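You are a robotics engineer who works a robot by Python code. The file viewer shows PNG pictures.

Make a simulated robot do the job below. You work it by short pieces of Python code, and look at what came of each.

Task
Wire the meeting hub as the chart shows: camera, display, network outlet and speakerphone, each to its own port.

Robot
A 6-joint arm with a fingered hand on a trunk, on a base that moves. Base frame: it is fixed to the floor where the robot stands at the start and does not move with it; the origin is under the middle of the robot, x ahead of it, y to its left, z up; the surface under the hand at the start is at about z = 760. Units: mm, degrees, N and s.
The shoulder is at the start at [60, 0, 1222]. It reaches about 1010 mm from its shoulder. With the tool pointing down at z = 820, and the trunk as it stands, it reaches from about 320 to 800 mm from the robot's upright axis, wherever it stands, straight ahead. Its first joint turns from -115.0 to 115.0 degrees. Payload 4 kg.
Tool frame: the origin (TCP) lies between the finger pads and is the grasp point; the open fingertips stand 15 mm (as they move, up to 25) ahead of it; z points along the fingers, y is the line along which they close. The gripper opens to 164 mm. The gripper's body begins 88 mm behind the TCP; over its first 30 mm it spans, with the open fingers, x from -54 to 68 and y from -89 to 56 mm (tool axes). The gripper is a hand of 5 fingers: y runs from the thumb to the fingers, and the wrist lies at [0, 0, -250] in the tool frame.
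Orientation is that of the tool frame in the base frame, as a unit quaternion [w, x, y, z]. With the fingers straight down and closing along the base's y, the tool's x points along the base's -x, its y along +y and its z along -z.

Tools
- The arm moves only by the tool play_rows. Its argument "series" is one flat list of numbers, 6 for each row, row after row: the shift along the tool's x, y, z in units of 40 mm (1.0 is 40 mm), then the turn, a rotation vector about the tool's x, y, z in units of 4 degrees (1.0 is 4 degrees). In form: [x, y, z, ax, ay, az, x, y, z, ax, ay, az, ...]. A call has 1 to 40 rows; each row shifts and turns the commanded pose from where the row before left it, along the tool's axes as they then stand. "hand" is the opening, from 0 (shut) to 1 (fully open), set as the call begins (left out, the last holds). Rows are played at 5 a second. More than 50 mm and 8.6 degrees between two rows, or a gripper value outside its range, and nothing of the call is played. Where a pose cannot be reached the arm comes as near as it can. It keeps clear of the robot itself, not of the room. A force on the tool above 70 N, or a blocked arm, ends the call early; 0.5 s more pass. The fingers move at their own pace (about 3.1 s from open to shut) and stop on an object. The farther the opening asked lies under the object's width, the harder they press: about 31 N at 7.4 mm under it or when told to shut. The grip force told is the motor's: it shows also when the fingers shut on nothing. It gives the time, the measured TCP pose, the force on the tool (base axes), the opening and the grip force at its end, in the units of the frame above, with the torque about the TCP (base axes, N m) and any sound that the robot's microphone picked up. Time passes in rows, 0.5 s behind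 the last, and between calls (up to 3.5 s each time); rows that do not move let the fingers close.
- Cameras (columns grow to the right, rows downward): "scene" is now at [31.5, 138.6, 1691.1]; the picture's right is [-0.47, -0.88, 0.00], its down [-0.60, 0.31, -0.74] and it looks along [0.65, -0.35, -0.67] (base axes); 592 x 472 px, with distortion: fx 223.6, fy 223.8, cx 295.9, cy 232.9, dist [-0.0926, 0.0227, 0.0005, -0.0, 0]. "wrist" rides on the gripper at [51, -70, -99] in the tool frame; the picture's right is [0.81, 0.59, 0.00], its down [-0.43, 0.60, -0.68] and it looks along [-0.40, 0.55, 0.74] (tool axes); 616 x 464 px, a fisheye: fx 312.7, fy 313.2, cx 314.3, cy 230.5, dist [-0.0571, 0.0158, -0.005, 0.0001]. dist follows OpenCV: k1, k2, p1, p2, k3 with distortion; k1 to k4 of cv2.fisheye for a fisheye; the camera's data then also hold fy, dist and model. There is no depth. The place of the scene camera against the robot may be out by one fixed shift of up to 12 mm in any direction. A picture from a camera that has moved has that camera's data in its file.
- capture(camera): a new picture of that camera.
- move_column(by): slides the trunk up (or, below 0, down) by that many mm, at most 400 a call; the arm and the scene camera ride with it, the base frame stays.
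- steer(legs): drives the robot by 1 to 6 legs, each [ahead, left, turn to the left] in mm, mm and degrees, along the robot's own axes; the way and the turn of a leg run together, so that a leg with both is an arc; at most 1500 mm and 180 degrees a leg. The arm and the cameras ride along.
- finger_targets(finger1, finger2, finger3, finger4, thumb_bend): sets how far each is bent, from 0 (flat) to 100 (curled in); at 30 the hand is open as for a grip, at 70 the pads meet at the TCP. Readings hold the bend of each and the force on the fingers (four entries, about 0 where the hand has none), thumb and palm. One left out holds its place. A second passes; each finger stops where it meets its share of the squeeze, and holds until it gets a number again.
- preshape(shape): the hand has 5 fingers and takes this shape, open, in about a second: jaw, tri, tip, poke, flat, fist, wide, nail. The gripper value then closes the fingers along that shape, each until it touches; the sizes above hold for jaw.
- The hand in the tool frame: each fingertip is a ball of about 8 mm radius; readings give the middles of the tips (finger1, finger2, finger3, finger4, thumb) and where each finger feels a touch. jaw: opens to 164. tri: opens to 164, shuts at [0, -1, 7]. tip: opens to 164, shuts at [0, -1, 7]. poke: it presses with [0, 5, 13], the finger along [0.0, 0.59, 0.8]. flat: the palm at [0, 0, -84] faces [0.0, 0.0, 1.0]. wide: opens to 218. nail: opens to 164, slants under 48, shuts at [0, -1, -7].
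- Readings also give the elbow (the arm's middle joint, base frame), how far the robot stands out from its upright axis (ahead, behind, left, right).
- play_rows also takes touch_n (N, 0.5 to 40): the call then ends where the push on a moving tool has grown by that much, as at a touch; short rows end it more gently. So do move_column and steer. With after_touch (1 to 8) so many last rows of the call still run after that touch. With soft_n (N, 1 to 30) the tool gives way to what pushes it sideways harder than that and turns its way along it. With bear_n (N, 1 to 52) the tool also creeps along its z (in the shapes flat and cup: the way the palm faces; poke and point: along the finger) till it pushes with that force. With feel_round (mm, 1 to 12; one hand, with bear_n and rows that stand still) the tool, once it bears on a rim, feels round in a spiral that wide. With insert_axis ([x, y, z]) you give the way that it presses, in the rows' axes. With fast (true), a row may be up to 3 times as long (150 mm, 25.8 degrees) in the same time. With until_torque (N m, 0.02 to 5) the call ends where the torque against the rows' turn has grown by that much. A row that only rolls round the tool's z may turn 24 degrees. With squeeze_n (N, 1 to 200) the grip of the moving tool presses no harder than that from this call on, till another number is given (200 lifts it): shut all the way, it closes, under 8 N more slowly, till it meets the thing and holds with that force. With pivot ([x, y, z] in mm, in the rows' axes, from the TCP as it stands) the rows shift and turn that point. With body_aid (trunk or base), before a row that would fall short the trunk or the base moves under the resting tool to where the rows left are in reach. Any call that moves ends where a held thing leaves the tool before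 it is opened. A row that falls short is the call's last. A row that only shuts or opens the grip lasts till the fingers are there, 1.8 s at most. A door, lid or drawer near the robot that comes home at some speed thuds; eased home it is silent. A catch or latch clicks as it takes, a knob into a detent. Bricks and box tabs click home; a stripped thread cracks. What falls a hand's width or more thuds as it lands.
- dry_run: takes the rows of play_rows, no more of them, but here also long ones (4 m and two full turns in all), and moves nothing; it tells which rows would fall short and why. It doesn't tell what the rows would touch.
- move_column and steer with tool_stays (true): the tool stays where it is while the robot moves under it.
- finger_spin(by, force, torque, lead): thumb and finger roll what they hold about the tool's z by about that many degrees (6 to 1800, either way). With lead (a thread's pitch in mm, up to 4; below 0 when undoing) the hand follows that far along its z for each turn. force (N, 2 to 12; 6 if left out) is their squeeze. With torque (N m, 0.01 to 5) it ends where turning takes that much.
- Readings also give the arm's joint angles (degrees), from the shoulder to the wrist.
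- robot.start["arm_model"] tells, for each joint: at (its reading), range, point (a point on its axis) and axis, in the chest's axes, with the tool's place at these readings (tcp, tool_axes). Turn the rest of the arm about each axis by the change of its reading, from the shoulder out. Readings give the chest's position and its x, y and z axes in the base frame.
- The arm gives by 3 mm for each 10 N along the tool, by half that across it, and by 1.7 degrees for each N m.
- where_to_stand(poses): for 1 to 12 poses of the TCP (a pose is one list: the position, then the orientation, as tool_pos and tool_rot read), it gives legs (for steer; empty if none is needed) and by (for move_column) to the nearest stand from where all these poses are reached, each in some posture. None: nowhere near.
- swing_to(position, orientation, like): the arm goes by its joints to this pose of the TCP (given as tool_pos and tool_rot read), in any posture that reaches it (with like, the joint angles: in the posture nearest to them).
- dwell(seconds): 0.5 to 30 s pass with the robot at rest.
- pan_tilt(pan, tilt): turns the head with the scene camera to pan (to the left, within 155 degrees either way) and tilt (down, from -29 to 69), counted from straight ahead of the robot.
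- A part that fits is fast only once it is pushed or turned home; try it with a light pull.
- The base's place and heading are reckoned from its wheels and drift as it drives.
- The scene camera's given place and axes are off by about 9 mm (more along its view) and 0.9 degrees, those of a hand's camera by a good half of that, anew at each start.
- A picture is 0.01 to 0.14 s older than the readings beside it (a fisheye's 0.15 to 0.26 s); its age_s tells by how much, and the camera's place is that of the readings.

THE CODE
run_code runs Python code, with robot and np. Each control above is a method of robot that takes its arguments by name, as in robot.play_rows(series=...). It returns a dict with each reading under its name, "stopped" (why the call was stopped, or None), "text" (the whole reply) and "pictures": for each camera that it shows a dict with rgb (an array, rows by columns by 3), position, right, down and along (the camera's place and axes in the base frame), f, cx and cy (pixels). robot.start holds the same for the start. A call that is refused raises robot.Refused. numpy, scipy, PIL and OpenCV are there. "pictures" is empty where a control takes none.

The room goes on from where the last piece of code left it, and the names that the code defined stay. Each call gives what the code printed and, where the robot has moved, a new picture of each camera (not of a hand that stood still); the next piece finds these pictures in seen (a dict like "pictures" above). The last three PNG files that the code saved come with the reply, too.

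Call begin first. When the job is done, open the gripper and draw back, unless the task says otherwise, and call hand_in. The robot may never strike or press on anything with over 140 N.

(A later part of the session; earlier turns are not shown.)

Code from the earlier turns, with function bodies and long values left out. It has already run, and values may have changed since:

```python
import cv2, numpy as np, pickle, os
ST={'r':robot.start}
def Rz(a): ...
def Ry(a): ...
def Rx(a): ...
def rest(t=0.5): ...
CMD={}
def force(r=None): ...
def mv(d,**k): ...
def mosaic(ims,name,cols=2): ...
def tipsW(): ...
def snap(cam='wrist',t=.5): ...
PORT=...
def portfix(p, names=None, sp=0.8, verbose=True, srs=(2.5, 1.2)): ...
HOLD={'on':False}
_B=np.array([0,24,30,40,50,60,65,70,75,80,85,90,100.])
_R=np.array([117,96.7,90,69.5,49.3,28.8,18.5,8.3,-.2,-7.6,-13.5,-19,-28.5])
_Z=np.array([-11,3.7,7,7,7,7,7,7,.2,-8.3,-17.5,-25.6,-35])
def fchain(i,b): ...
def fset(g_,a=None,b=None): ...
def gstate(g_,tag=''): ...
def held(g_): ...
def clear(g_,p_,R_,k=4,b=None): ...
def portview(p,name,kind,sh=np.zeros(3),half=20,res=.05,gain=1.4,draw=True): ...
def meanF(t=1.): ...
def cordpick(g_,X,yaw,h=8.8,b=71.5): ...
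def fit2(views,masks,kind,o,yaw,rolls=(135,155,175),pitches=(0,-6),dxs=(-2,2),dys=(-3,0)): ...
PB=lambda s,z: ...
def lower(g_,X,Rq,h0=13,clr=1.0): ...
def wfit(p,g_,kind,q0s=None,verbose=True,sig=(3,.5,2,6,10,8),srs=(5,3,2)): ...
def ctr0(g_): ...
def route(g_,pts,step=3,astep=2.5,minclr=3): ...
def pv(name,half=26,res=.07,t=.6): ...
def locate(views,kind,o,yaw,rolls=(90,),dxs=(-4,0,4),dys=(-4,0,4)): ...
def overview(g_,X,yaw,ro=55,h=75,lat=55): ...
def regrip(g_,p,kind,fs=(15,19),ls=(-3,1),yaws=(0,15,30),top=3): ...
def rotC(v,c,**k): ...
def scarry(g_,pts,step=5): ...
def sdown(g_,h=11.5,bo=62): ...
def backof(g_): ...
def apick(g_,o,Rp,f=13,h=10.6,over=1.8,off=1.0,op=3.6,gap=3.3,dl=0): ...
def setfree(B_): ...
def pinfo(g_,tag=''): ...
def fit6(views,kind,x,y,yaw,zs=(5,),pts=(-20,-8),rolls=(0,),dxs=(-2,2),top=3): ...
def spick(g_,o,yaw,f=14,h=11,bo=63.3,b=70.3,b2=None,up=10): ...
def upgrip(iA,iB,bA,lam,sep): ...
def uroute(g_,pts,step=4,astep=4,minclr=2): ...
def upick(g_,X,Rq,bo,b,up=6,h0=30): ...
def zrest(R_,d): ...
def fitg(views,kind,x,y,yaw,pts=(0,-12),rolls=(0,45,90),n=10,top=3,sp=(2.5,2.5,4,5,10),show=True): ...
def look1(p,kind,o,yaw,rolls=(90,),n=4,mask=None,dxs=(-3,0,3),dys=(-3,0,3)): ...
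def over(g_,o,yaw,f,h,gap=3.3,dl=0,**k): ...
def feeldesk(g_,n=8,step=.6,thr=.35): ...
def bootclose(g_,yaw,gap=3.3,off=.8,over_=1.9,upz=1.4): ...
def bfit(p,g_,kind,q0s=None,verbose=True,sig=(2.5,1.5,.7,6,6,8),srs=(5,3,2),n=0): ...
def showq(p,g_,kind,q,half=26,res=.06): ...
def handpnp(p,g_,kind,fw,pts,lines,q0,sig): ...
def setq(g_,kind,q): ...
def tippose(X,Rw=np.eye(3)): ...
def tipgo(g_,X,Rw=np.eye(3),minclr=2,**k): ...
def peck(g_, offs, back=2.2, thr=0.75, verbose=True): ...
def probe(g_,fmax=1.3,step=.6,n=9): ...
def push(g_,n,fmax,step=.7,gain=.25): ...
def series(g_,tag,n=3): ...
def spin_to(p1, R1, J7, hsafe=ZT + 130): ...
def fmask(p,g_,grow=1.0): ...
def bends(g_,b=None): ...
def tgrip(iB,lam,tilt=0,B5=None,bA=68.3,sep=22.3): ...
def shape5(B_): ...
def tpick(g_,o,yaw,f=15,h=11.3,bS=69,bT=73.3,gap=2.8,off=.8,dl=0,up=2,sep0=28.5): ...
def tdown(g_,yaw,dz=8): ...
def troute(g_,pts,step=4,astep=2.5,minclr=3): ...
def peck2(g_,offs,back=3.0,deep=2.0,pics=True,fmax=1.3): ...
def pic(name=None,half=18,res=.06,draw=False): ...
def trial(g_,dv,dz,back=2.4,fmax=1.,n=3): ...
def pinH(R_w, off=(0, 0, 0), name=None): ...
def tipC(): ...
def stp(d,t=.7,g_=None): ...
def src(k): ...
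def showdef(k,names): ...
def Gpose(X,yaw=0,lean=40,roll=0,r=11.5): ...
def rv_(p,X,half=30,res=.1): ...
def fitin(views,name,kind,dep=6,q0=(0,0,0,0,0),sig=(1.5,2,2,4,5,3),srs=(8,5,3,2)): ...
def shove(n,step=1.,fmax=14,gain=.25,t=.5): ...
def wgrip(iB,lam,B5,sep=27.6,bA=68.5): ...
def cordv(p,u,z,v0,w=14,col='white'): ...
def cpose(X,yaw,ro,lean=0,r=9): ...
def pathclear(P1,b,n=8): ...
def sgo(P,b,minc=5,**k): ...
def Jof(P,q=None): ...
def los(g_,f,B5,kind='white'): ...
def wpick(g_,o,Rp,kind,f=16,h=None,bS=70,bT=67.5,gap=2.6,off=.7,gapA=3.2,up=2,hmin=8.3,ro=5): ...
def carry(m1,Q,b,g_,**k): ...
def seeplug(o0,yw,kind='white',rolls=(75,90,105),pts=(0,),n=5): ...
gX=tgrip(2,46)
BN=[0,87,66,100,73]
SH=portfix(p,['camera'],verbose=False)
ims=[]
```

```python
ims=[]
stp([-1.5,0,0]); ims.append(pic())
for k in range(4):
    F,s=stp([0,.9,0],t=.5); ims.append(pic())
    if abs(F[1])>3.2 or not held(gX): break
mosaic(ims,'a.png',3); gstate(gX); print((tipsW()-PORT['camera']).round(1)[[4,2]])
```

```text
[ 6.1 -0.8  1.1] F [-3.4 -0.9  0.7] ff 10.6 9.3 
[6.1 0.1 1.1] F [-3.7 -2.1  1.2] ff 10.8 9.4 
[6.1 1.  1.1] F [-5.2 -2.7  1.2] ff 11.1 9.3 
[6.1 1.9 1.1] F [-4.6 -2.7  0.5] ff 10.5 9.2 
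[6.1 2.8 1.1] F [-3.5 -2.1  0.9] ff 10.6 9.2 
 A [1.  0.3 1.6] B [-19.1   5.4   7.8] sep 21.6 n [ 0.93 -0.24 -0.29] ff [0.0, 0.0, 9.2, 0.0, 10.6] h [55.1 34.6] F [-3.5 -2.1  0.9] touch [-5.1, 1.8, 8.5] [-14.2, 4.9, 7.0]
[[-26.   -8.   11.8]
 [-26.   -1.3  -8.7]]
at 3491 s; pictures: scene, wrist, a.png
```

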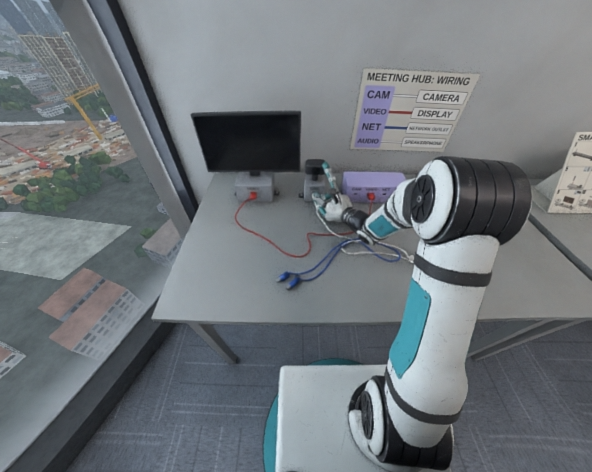

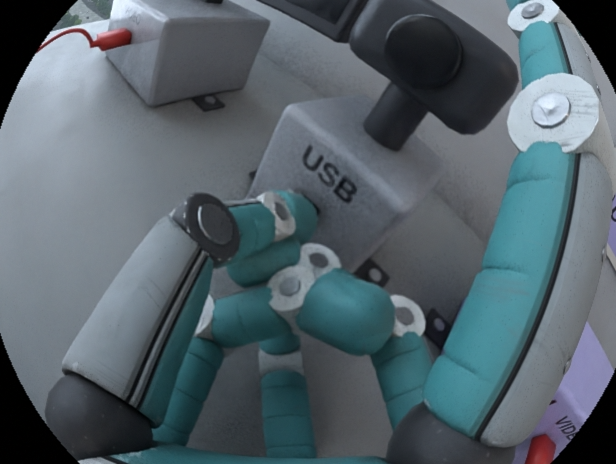

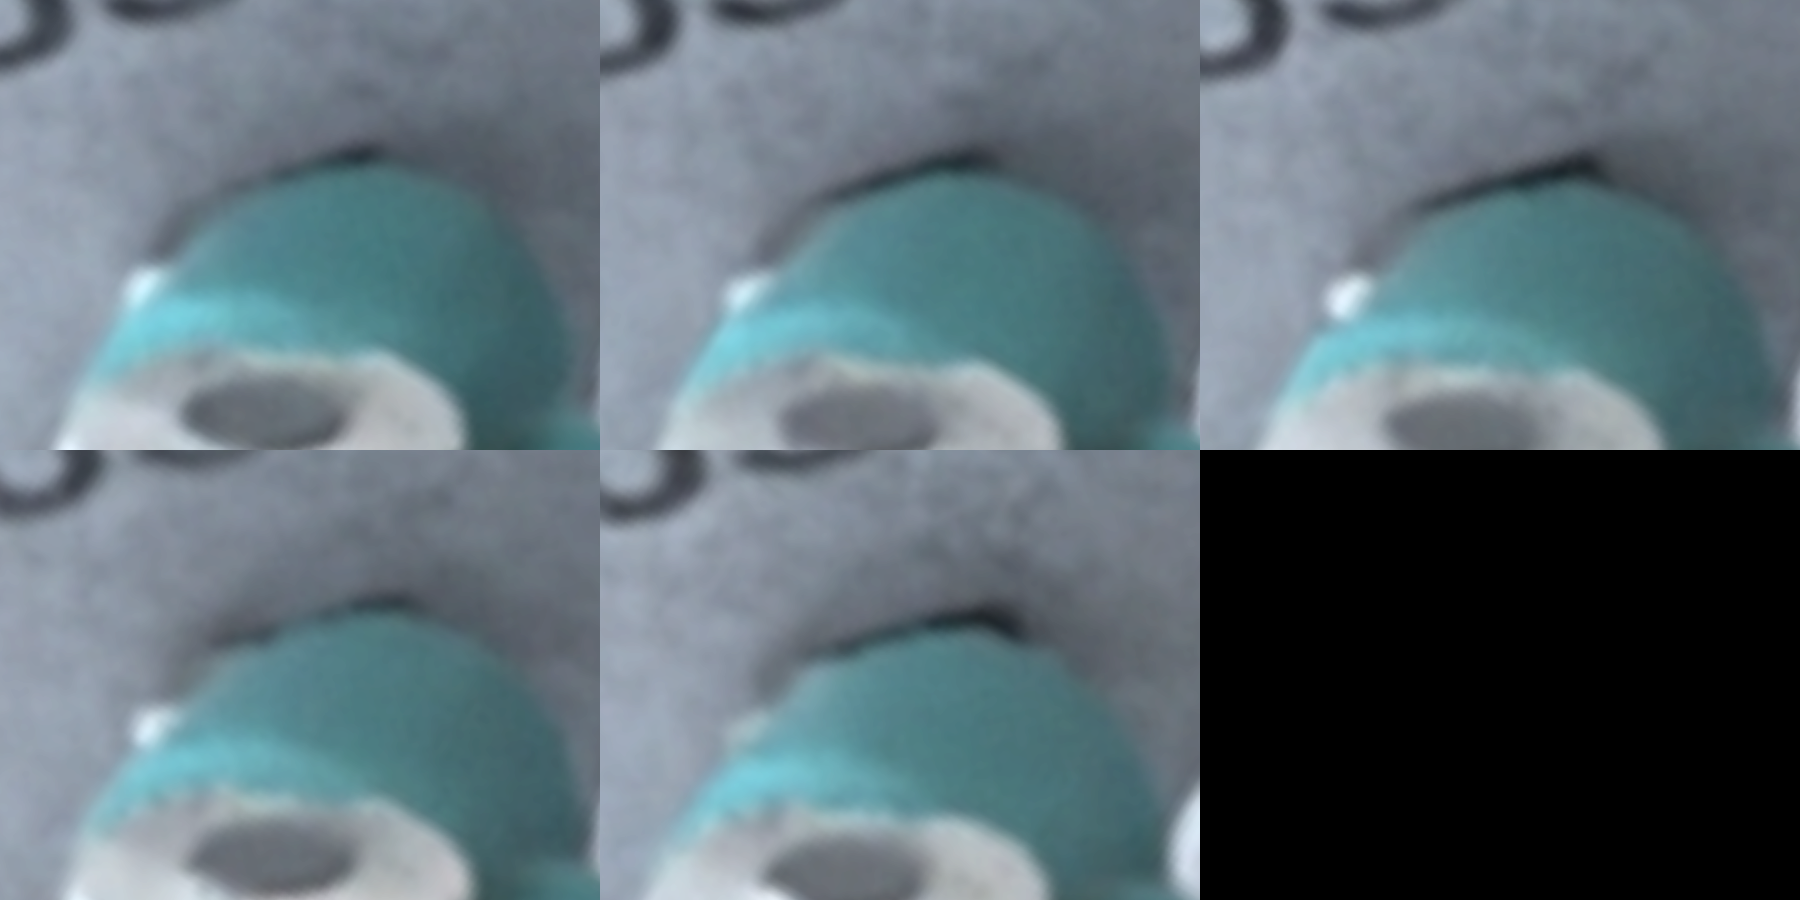

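```python
ims=[]; S_=PORT['camera']+SH+[0,0,.5]
stp([0,-1,0])
for k in range(4):
    rotC([-3,0,0],S_,step=.8); F,s=stp([0,0,0],t=.5); ims.append(pic()); print((tipsW()-PORT['camera']).round(1)[[4,2]].tolist())
    if not held(gX): break
mosaic(ims,'a.png',3); gstate(gX); print(clear(None,CMD['p']+[8,0,0],CMD['R'],k=3,b=BN))
```

```text
[6.1 1.8 1.1] F [-5.  -1.9  1.3] ff 10.6 9.2 
[6.1 1.8 1. ] F [-3.5 -1.5  2.3] ff 12.1 9.7 
[[-25.0, -10.1, 9.9], [-24.4, -3.8, -9.4]]
[6.1 1.9 0.9] F [-3.1 -1.3  2.5] ff 12.2 9.6 
[[-25.1, -8.6, 10.7], [-24.3, -3.2, -9.6]]
[6.1 1.9 0.8] F [-2.6 -1.2  2. ] ff 11.1 9.2 
[[-25.9, -8.9, 12.6], [-26.0, -3.5, -8.1]]
[6.1 1.9 0.7] F [-2.6 -1.1  1.8] ff 10.7 9.1 
[[-24.0, -7.5, 13.1], [-24.6, -2.5, -7.4]]
 A [0.3 1.7 0.9] B [-19.5   4.    8. ] sep 21.2 n [ 0.94 -0.11 -0.34] ff [0.0, 0.1, 9.1, 0.0, 10.7] h [56.4 35.9] F [-2.6 -1.1  1.8] touch [-4.6, 2.4, 8.0] [-14.7, 3.8, 6.9]
[(3.6, 'cambase', 'f3.tip'), (15.9, 'desk', 'f3.1'), (20.2, 'camhead', 'f1.tip')]
at 3499 s; pictures: scene, wrist, a.png
```

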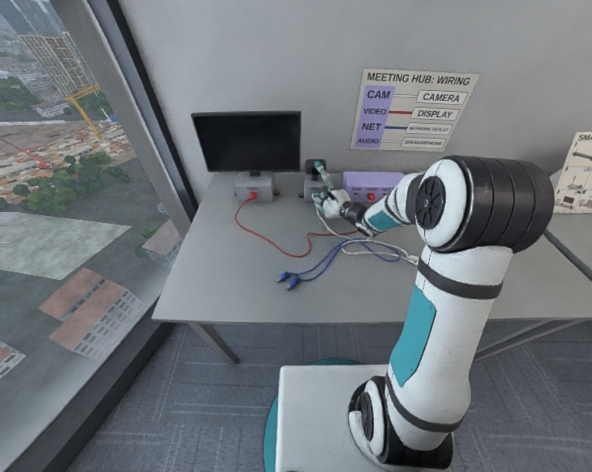

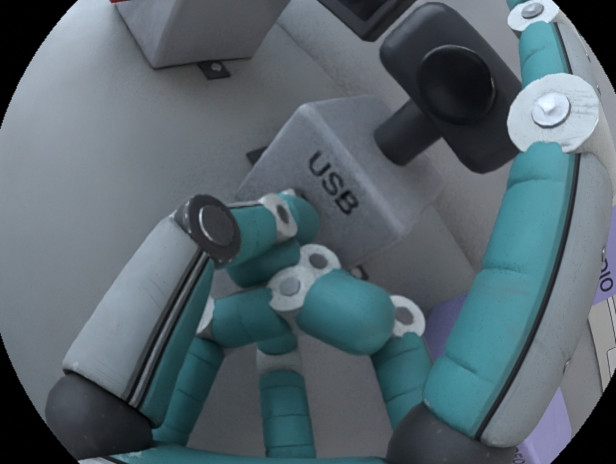

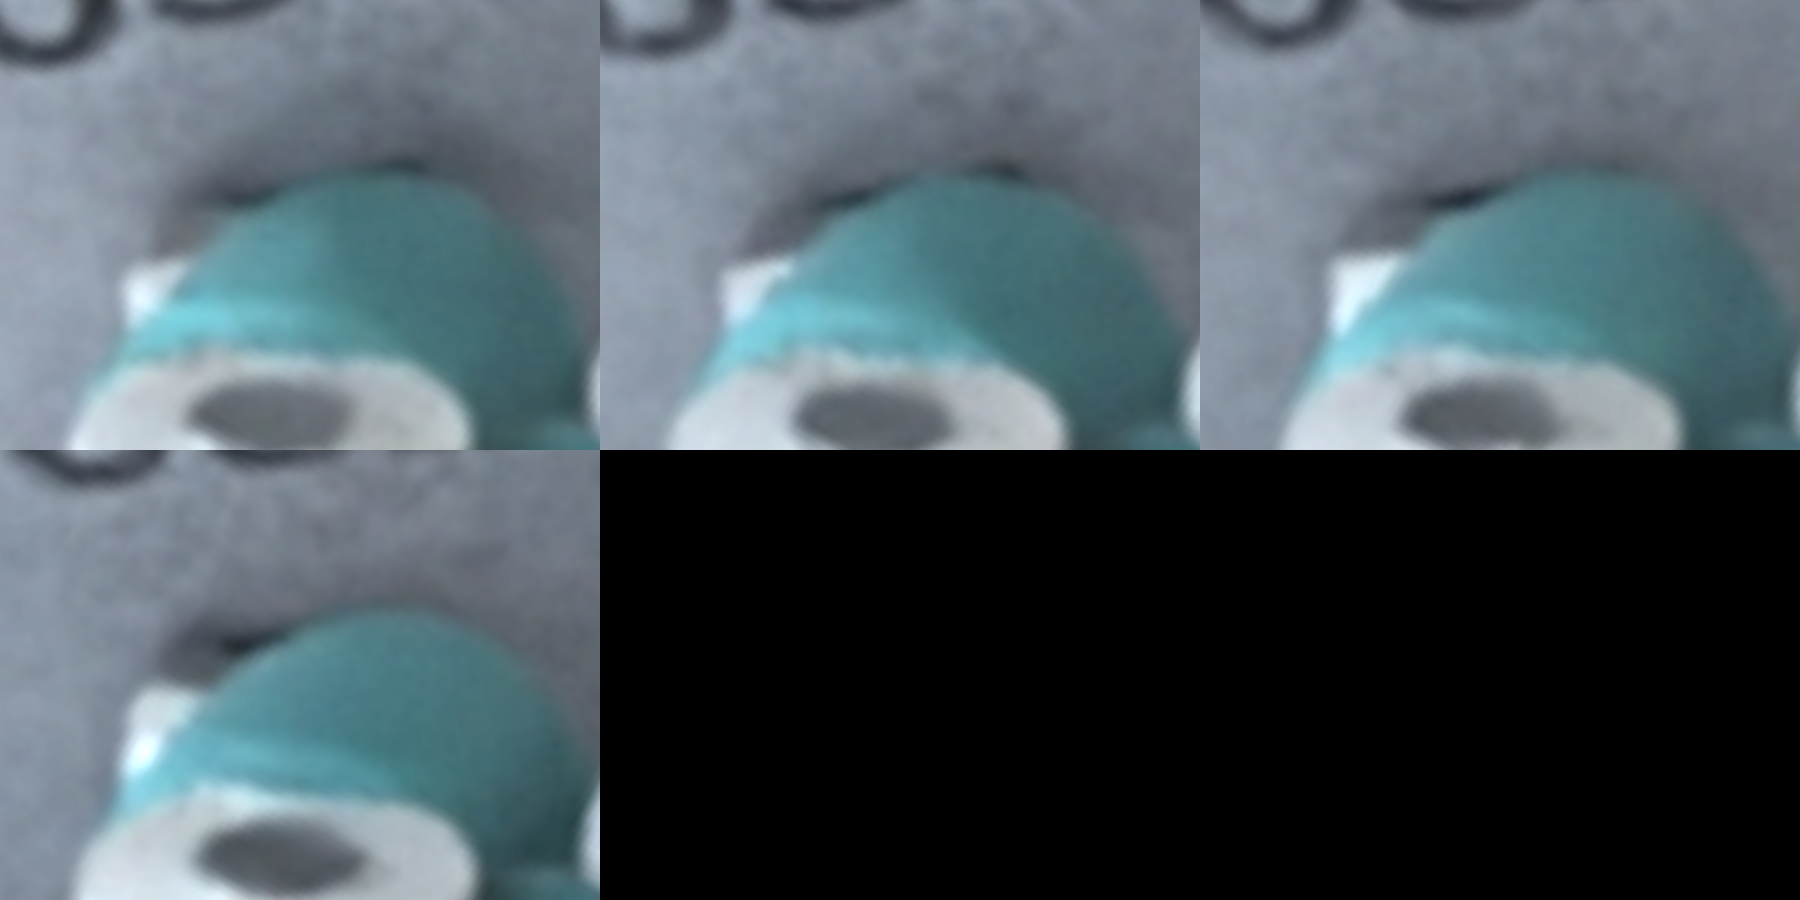

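```python
for k in range(3): stp([-2.5,-.5,.3],t=.5)
mv([-3,0,0],step=1,show=False); p=snap(t=1.); gstate(gX); print((tipsW()-PORT['camera']).round(1)[[4,2]].tolist())
SH=portfix(p,['camera'],verbose=False); print(SH.round(1))
mosaic([portview(p,'camera','white',SH,half=22,res=.055,draw=False),portview(p,'camera','white',SH,half=22,res=.055)],'a.png',2)
```

```text
[3.6 1.4 1. ] F [-0.1 -0.6  0.3] ff 9.3 9.0 
[1.1 0.9 1.3] F [-0.1 -0.1 -0.2] ff 9.3 9.0 
[-1.4  0.4  1.6] F [ 0.   0.3 -0.2] ff 9.3 9.0 
 A [0.3 1.7 0.9] B [-18.9   2.2   6.9] sep 20.1 n [ 0.95 -0.02 -0.3 ] ff [0.0, 0.1, 9.0, 0.0, 9.3] h [56.7 37.6] F [ 0.2 -0.  -0.2] touch [-4.7, 2.1, 5.1] [-13.8, 3.1, 5.6]
[[-34.3, -9.1, 13.4], [-36.5, -3.3, -5.7]]
[ 1.2 -1.1  0. ]
at 3507 s; pictures: scene, wrist, a.png
```

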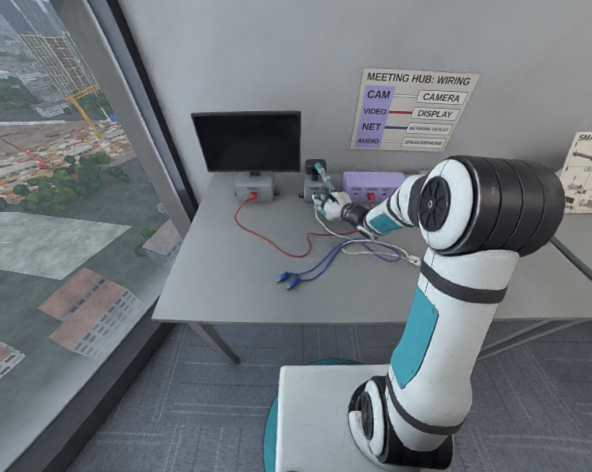

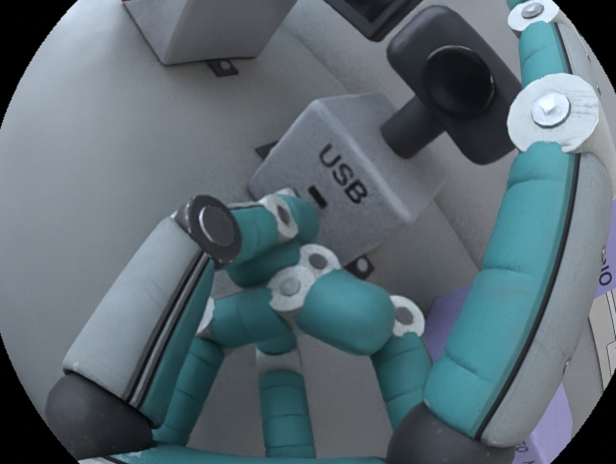

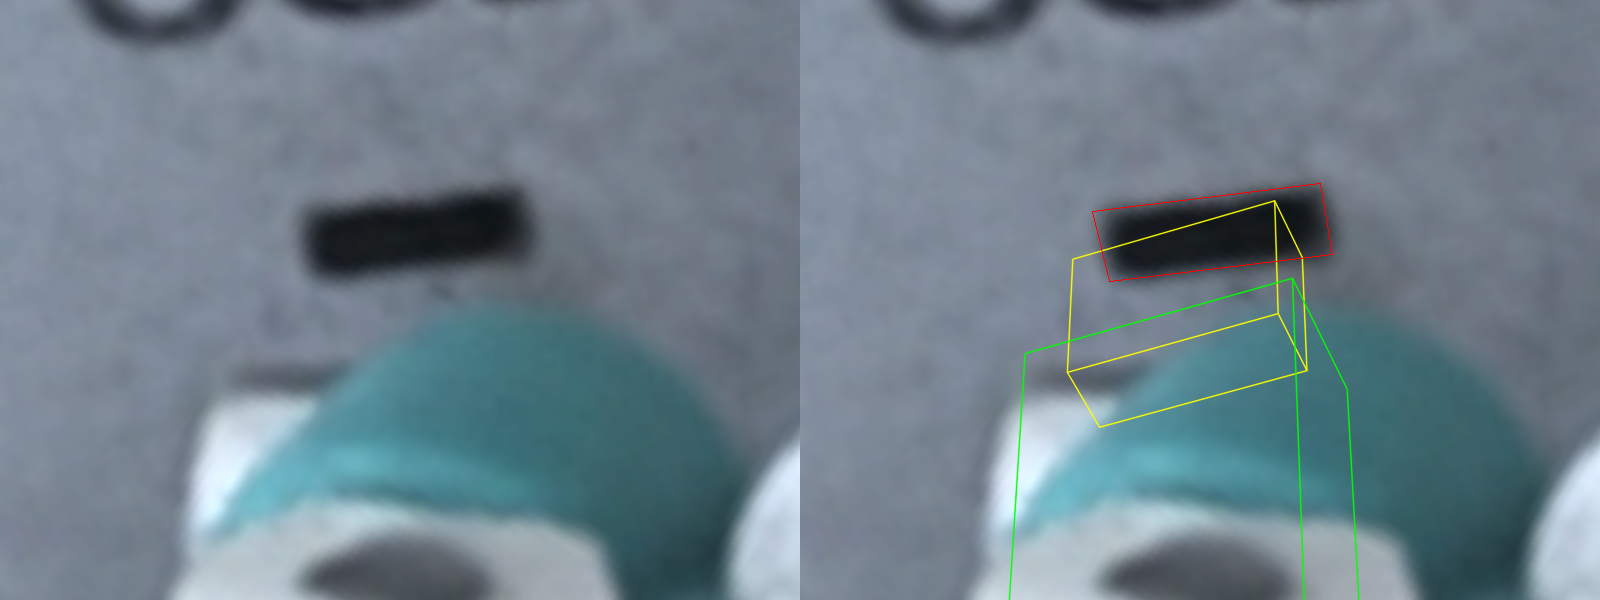

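```python
pinH(Rz(-2)@Ry(5)@Rx(7),(-12.,2.0,0.)); 
tipgo(gX,PORT['camera']+SH+[-6,0,0],step=1.2,astep=1.5); rest(.6); ims=[pic()]; gstate(gX)
for k in range(5):
    tot,F=probe(gX,fmax=1.,step=.5,n=3); print(tipC().round(1),F.round(1),ST['r']['finger forces']); ims.append(pic())
    if -F[0]>1.: break
mosaic(ims,'a.png',3); gstate(gX); print((tipsW()-PORT['camera']).round(1)[[4,2]].tolist())
```

```text
[(12.5, 'cambase', 'f3.tip'), (20.1, 'desk', 'f3.1'), (34.6, 'neck', 'f3.tip')]
 A [0.3 1.7 0.9] B [-18.9   2.2   6.9] sep 20.1 n [ 0.95 -0.02 -0.3 ] ff [0.1, 0.0, 9.1, 0.0, 9.2] h [55.6 35.7] F [ 0.4 -0.1 -0.3] touch [-4.7, 2.0, 5.4] [-14.0, 2.6, 5.6]
[-4.5  0.   0. ] [ 0.1  0.5 -0.2] [0.0, 0.0, 9.0, 0.0, 9.2, 0.1]
[-3.  0.  0.] [-0.1 -0.2 -0.2] [0.0, 0.0, 9.0, 0.0, 9.2, 0.1]
[-1.5  0.   0. ] [-1.3 -0.1 -0.1] [0.0, 0.0, 9.1, 0.0, 9.4, 0.1]
 A [0.3 1.7 0.9] B [-18.9   2.2   6.9] sep 20.1 n [ 0.95 -0.02 -0.3 ] ff [0.0, 0.0, 9.1, 0.0, 9.4] h [54.5 34.6] F [-1.3 -0.1 -0.1] touch [-4.8, 1.0, 3.8] [-13.7, 2.9, 6.0]
[[-25.2, -10.7, 11.2], [-25.8, -7.4, -8.7]]
at 3518 s; pictures: scene, wrist, a.png
```

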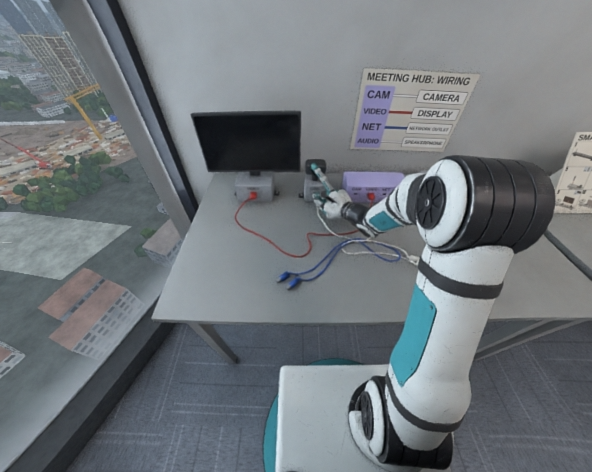

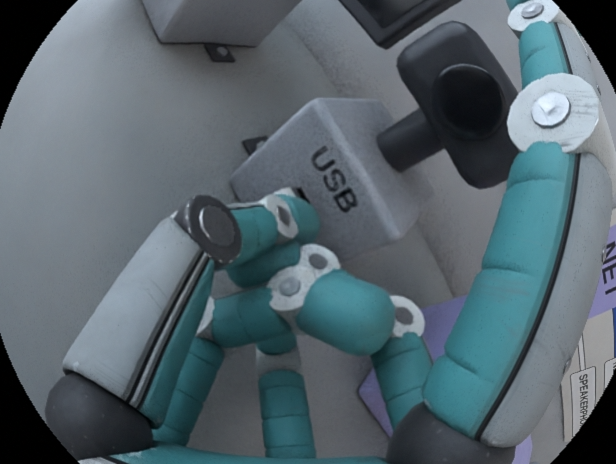

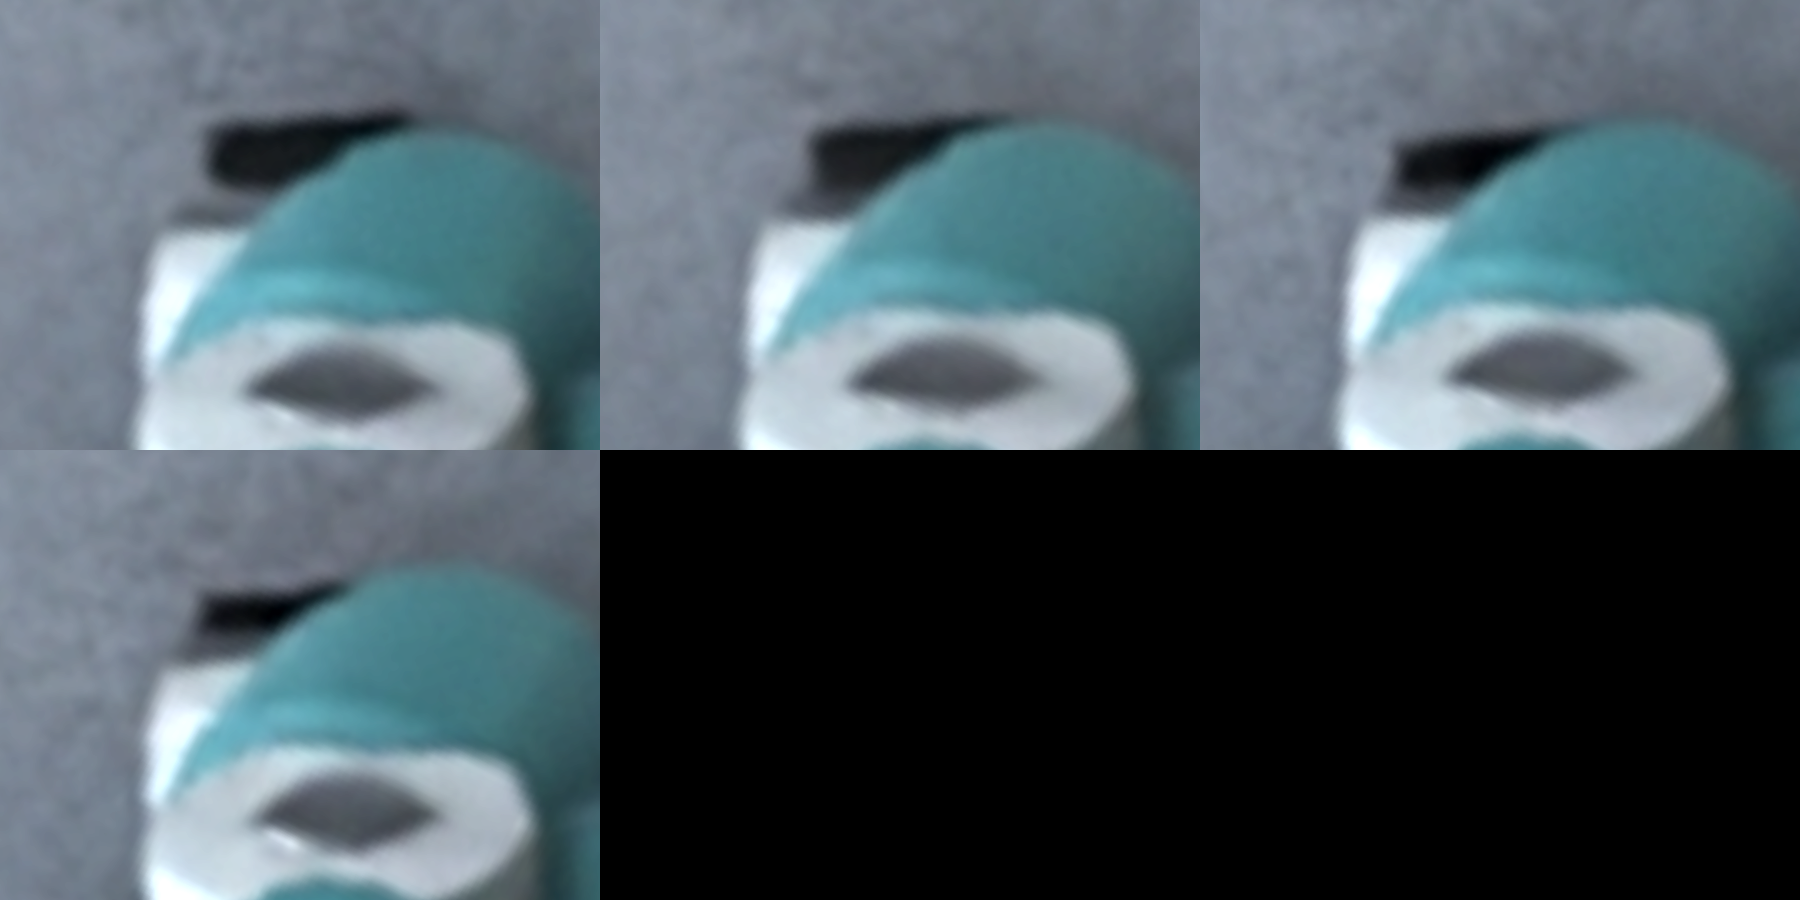

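```python
u0=0
ims=trial(gX,-.8,1.2,back=2.2,fmax=1.5,n=4)
mosaic(ims,'a.png',3); gstate(gX); print(tipC().round(1),(tipsW()-PORT['camera']).round(1)[[4,2]].tolist())
```

```text
0 u 857.5 [-0.2 -0.1  0. ] tip [-2.8 -1.9  1. ]
1 u 859.5 [-0.2  0.  -0. ] tip [-1.1 -1.6  0.6]
2 u 860.7 [-1.9 -0.7 -0.3] tip [-0.3 -0.7  1.5]
 A [0.2 2.7 0. ] B [-18.9   2.2   6.9] sep 20.3 n [ 0.94  0.02 -0.34] ff [0.1, 0.0, 9.0, 0.1, 9.2] h [57.3 37.5] F [-1.9 -0.7 -0.3] touch [-5.3, 0.7, 3.4] [-13.3, 2.9, 5.6]
[ 1.5 -0.8  1.2] [[-23.6, -12.5, 14.0], [-24.0, -7.8, -5.8]]
at 3533 s; pictures: scene, wrist, a.png
```

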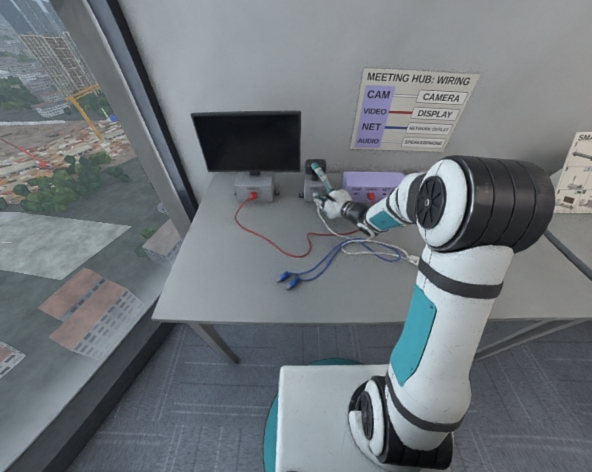

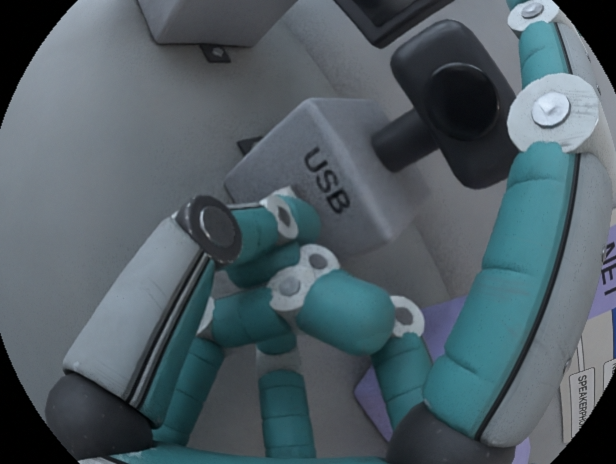

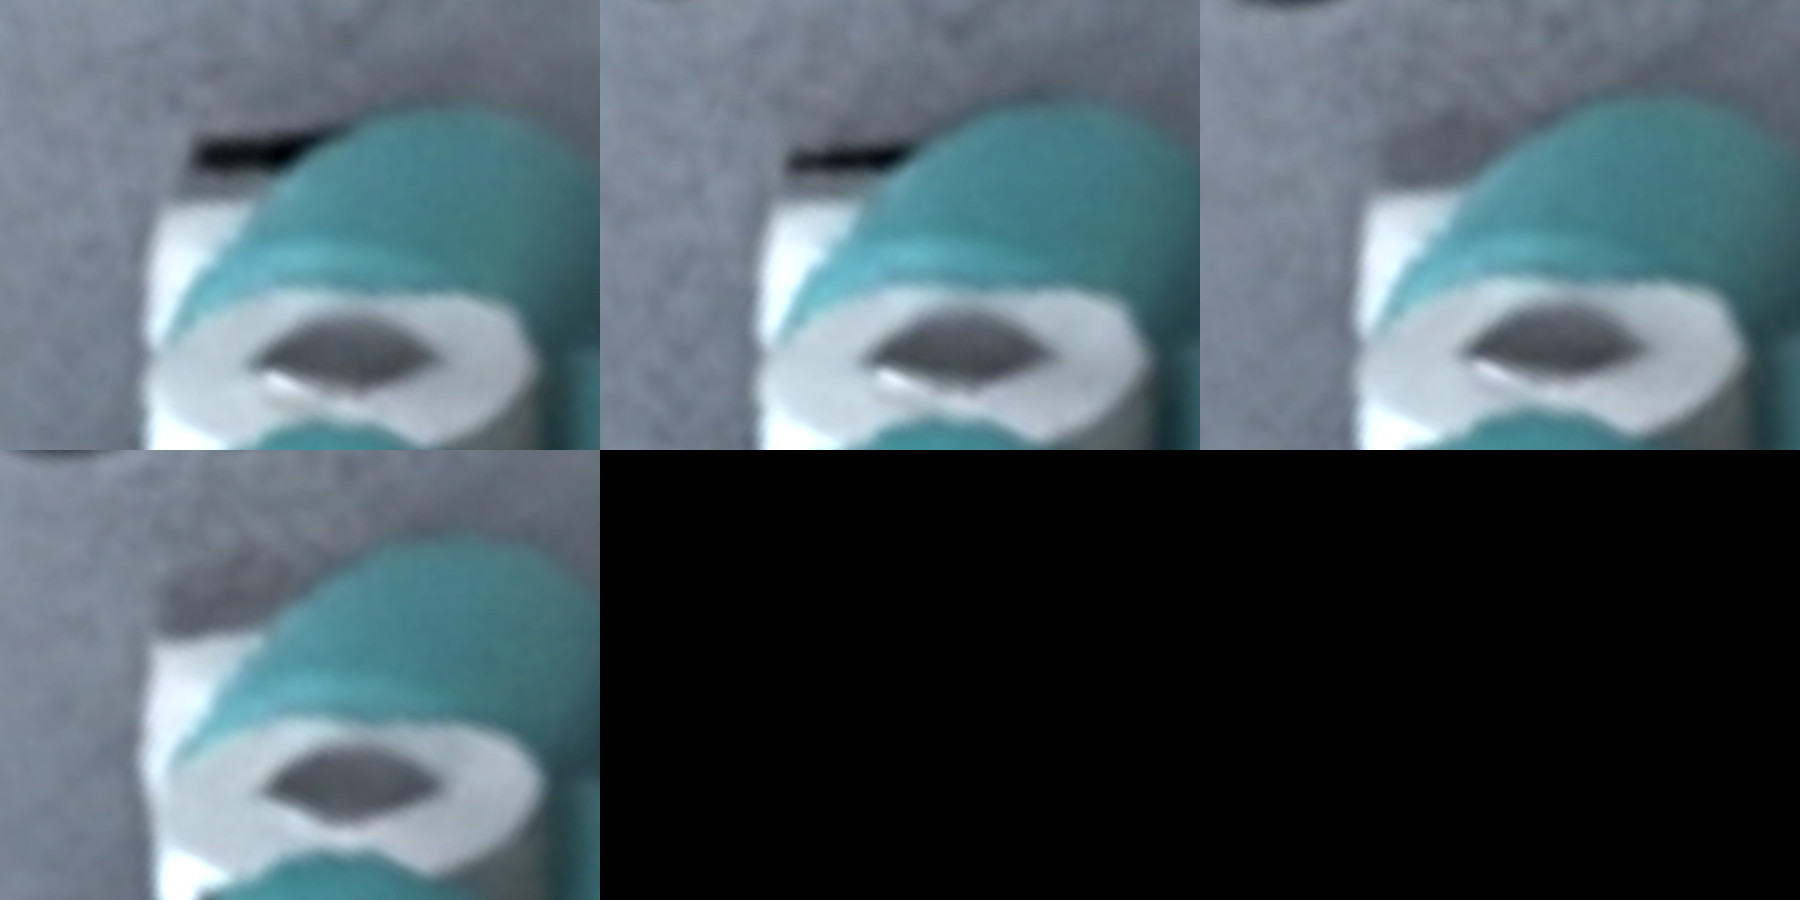

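```python
ims=[]; stp([0,1.,0],t=.5); stp([0,.6,0],t=.5); ims.append(pic())
for k in range(8):
    F,s=stp([.7,.15,0],t=.5)
    if k%2: ims.append(pic())
    if s or -F[0]>6.5 or not held(gX) or abs(F[1])>2.8: break
ims.append(pic()); mosaic(ims[-6:],'a.png',3); gstate(gX); print((tipsW()-PORT['camera']).round(1)[[4,2]])
```

```text
[1.5 0.2 1.2] F [-3.  -2.   0.8] ff 10.4 9.1 
[1.5 0.8 1.2] F [-3.2 -1.7  0.5] ff 10.2 9.1 
[2.2 1.  1.2] F [-2.9 -1.4  0.1] ff 8.9 8.8 
[2.9 1.1 1.2] F [-1.4 -0.8  0.2] ff 8.2 8.3 
[3.6 1.3 1.2] F [-1.9 -1.4 -0.6] ff 7.4 7.8 
[4.3 1.4 1.2] F [-2.8 -1.3 -0.7] ff 8.3 8.7 
[5.  1.5 1.2] F [-3.6 -2.  -0. ] ff 7.0 9.3 
[5.7 1.7 1.2] F [-3.2 -1.6 -0.2] ff 6.9 9.2 
[6.4 1.8 1.2] F [ 0.2 -0.   0. ] ff 0.0 0.1 
 A [ 0.4 -9.2  4.7] B [-6.1  1.2  4.1] sep 12.3 n [ 0.53 -0.85  0.05] ff [0.1, 0.1, 0.1, 0.0, 0.0] h [56.8 48.9] F [ 0.2 -0.   0. ] touch None None
[[-20.9   2.3  13.5]
 [-17.8  -6.5   5.6]]
at 3544 s; pictures: scene, wrist, a.png
```

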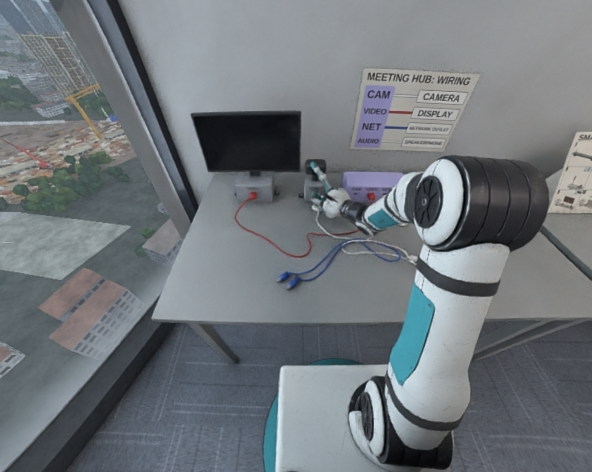

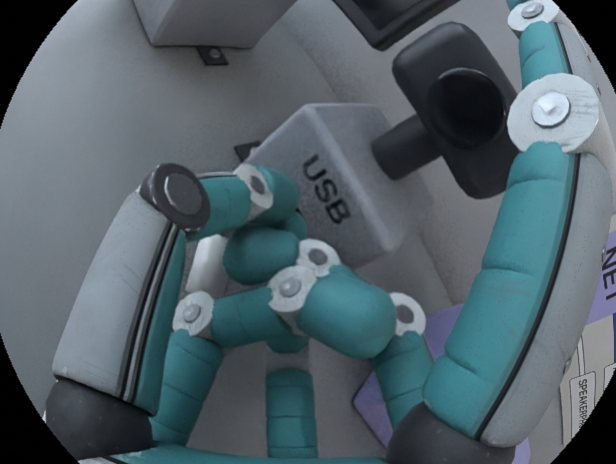

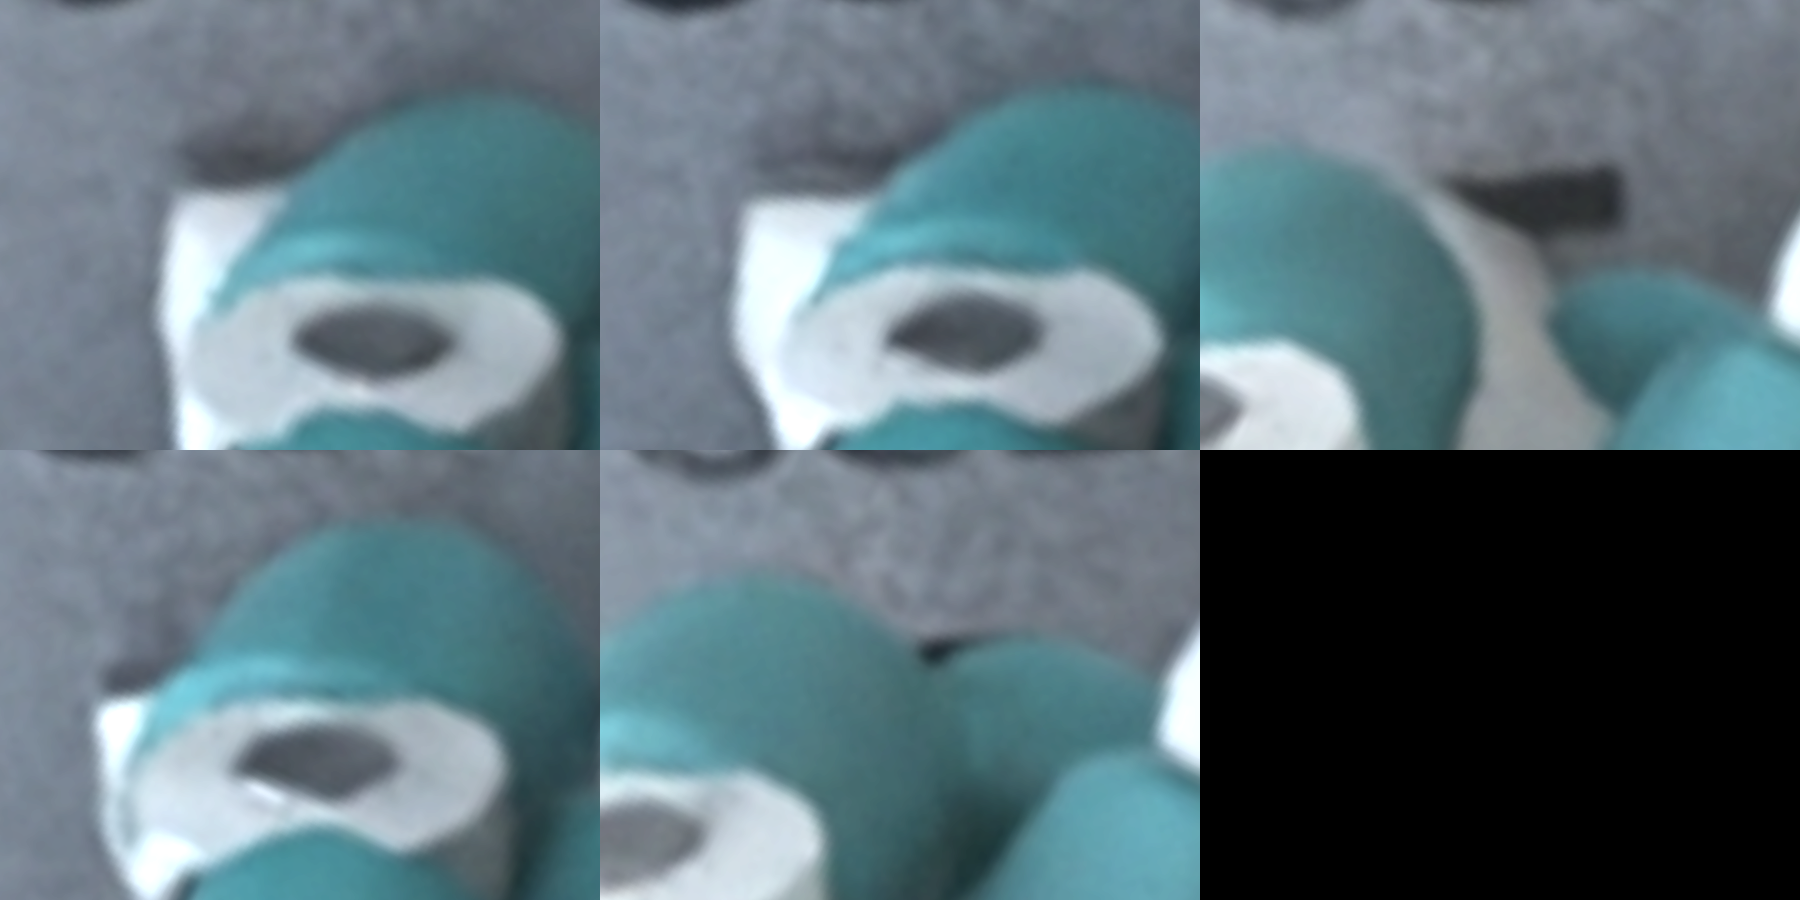

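```python
HOLD['on']=False
fset(gX,60,64); mv([-20,-3,12],step=4,touch_n=3,show=False); mv([-35,0,45],step=8,show=False); va=snap(t=.6)
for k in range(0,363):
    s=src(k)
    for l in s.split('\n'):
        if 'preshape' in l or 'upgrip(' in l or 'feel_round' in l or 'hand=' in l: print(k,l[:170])
print(_B,_R,_Z); print(fchain(1,68).round(0),fchain(0,0).round(0))
```

```text
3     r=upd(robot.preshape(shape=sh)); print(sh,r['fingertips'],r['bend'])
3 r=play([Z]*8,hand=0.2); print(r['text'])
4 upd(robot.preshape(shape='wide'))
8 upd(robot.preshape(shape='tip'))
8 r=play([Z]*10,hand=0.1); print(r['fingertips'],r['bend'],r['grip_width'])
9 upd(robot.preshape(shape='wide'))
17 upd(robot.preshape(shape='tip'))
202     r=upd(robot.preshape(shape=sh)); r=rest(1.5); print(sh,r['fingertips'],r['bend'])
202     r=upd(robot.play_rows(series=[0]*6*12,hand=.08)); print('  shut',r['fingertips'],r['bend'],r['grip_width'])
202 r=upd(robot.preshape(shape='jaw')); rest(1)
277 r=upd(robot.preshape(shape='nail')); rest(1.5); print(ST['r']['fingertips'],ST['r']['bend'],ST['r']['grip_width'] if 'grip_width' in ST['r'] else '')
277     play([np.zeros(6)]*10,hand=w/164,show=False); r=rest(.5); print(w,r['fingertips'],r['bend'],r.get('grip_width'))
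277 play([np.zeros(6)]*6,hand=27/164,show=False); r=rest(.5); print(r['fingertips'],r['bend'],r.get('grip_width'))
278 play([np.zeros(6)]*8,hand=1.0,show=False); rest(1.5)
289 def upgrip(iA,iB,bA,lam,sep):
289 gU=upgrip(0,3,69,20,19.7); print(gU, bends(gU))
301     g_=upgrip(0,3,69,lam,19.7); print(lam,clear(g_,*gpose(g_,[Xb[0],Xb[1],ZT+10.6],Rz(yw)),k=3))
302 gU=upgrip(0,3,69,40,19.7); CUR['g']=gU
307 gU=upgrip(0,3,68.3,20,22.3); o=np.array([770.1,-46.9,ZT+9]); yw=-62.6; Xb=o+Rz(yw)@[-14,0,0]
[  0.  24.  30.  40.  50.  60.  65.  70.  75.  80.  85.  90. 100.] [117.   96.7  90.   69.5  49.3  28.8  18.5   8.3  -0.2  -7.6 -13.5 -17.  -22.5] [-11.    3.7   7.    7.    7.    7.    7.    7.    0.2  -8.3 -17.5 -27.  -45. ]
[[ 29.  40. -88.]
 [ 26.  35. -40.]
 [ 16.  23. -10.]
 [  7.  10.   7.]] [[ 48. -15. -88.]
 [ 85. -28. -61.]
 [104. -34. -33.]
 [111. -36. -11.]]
at 3549 s; pictures: scene, wrist
```

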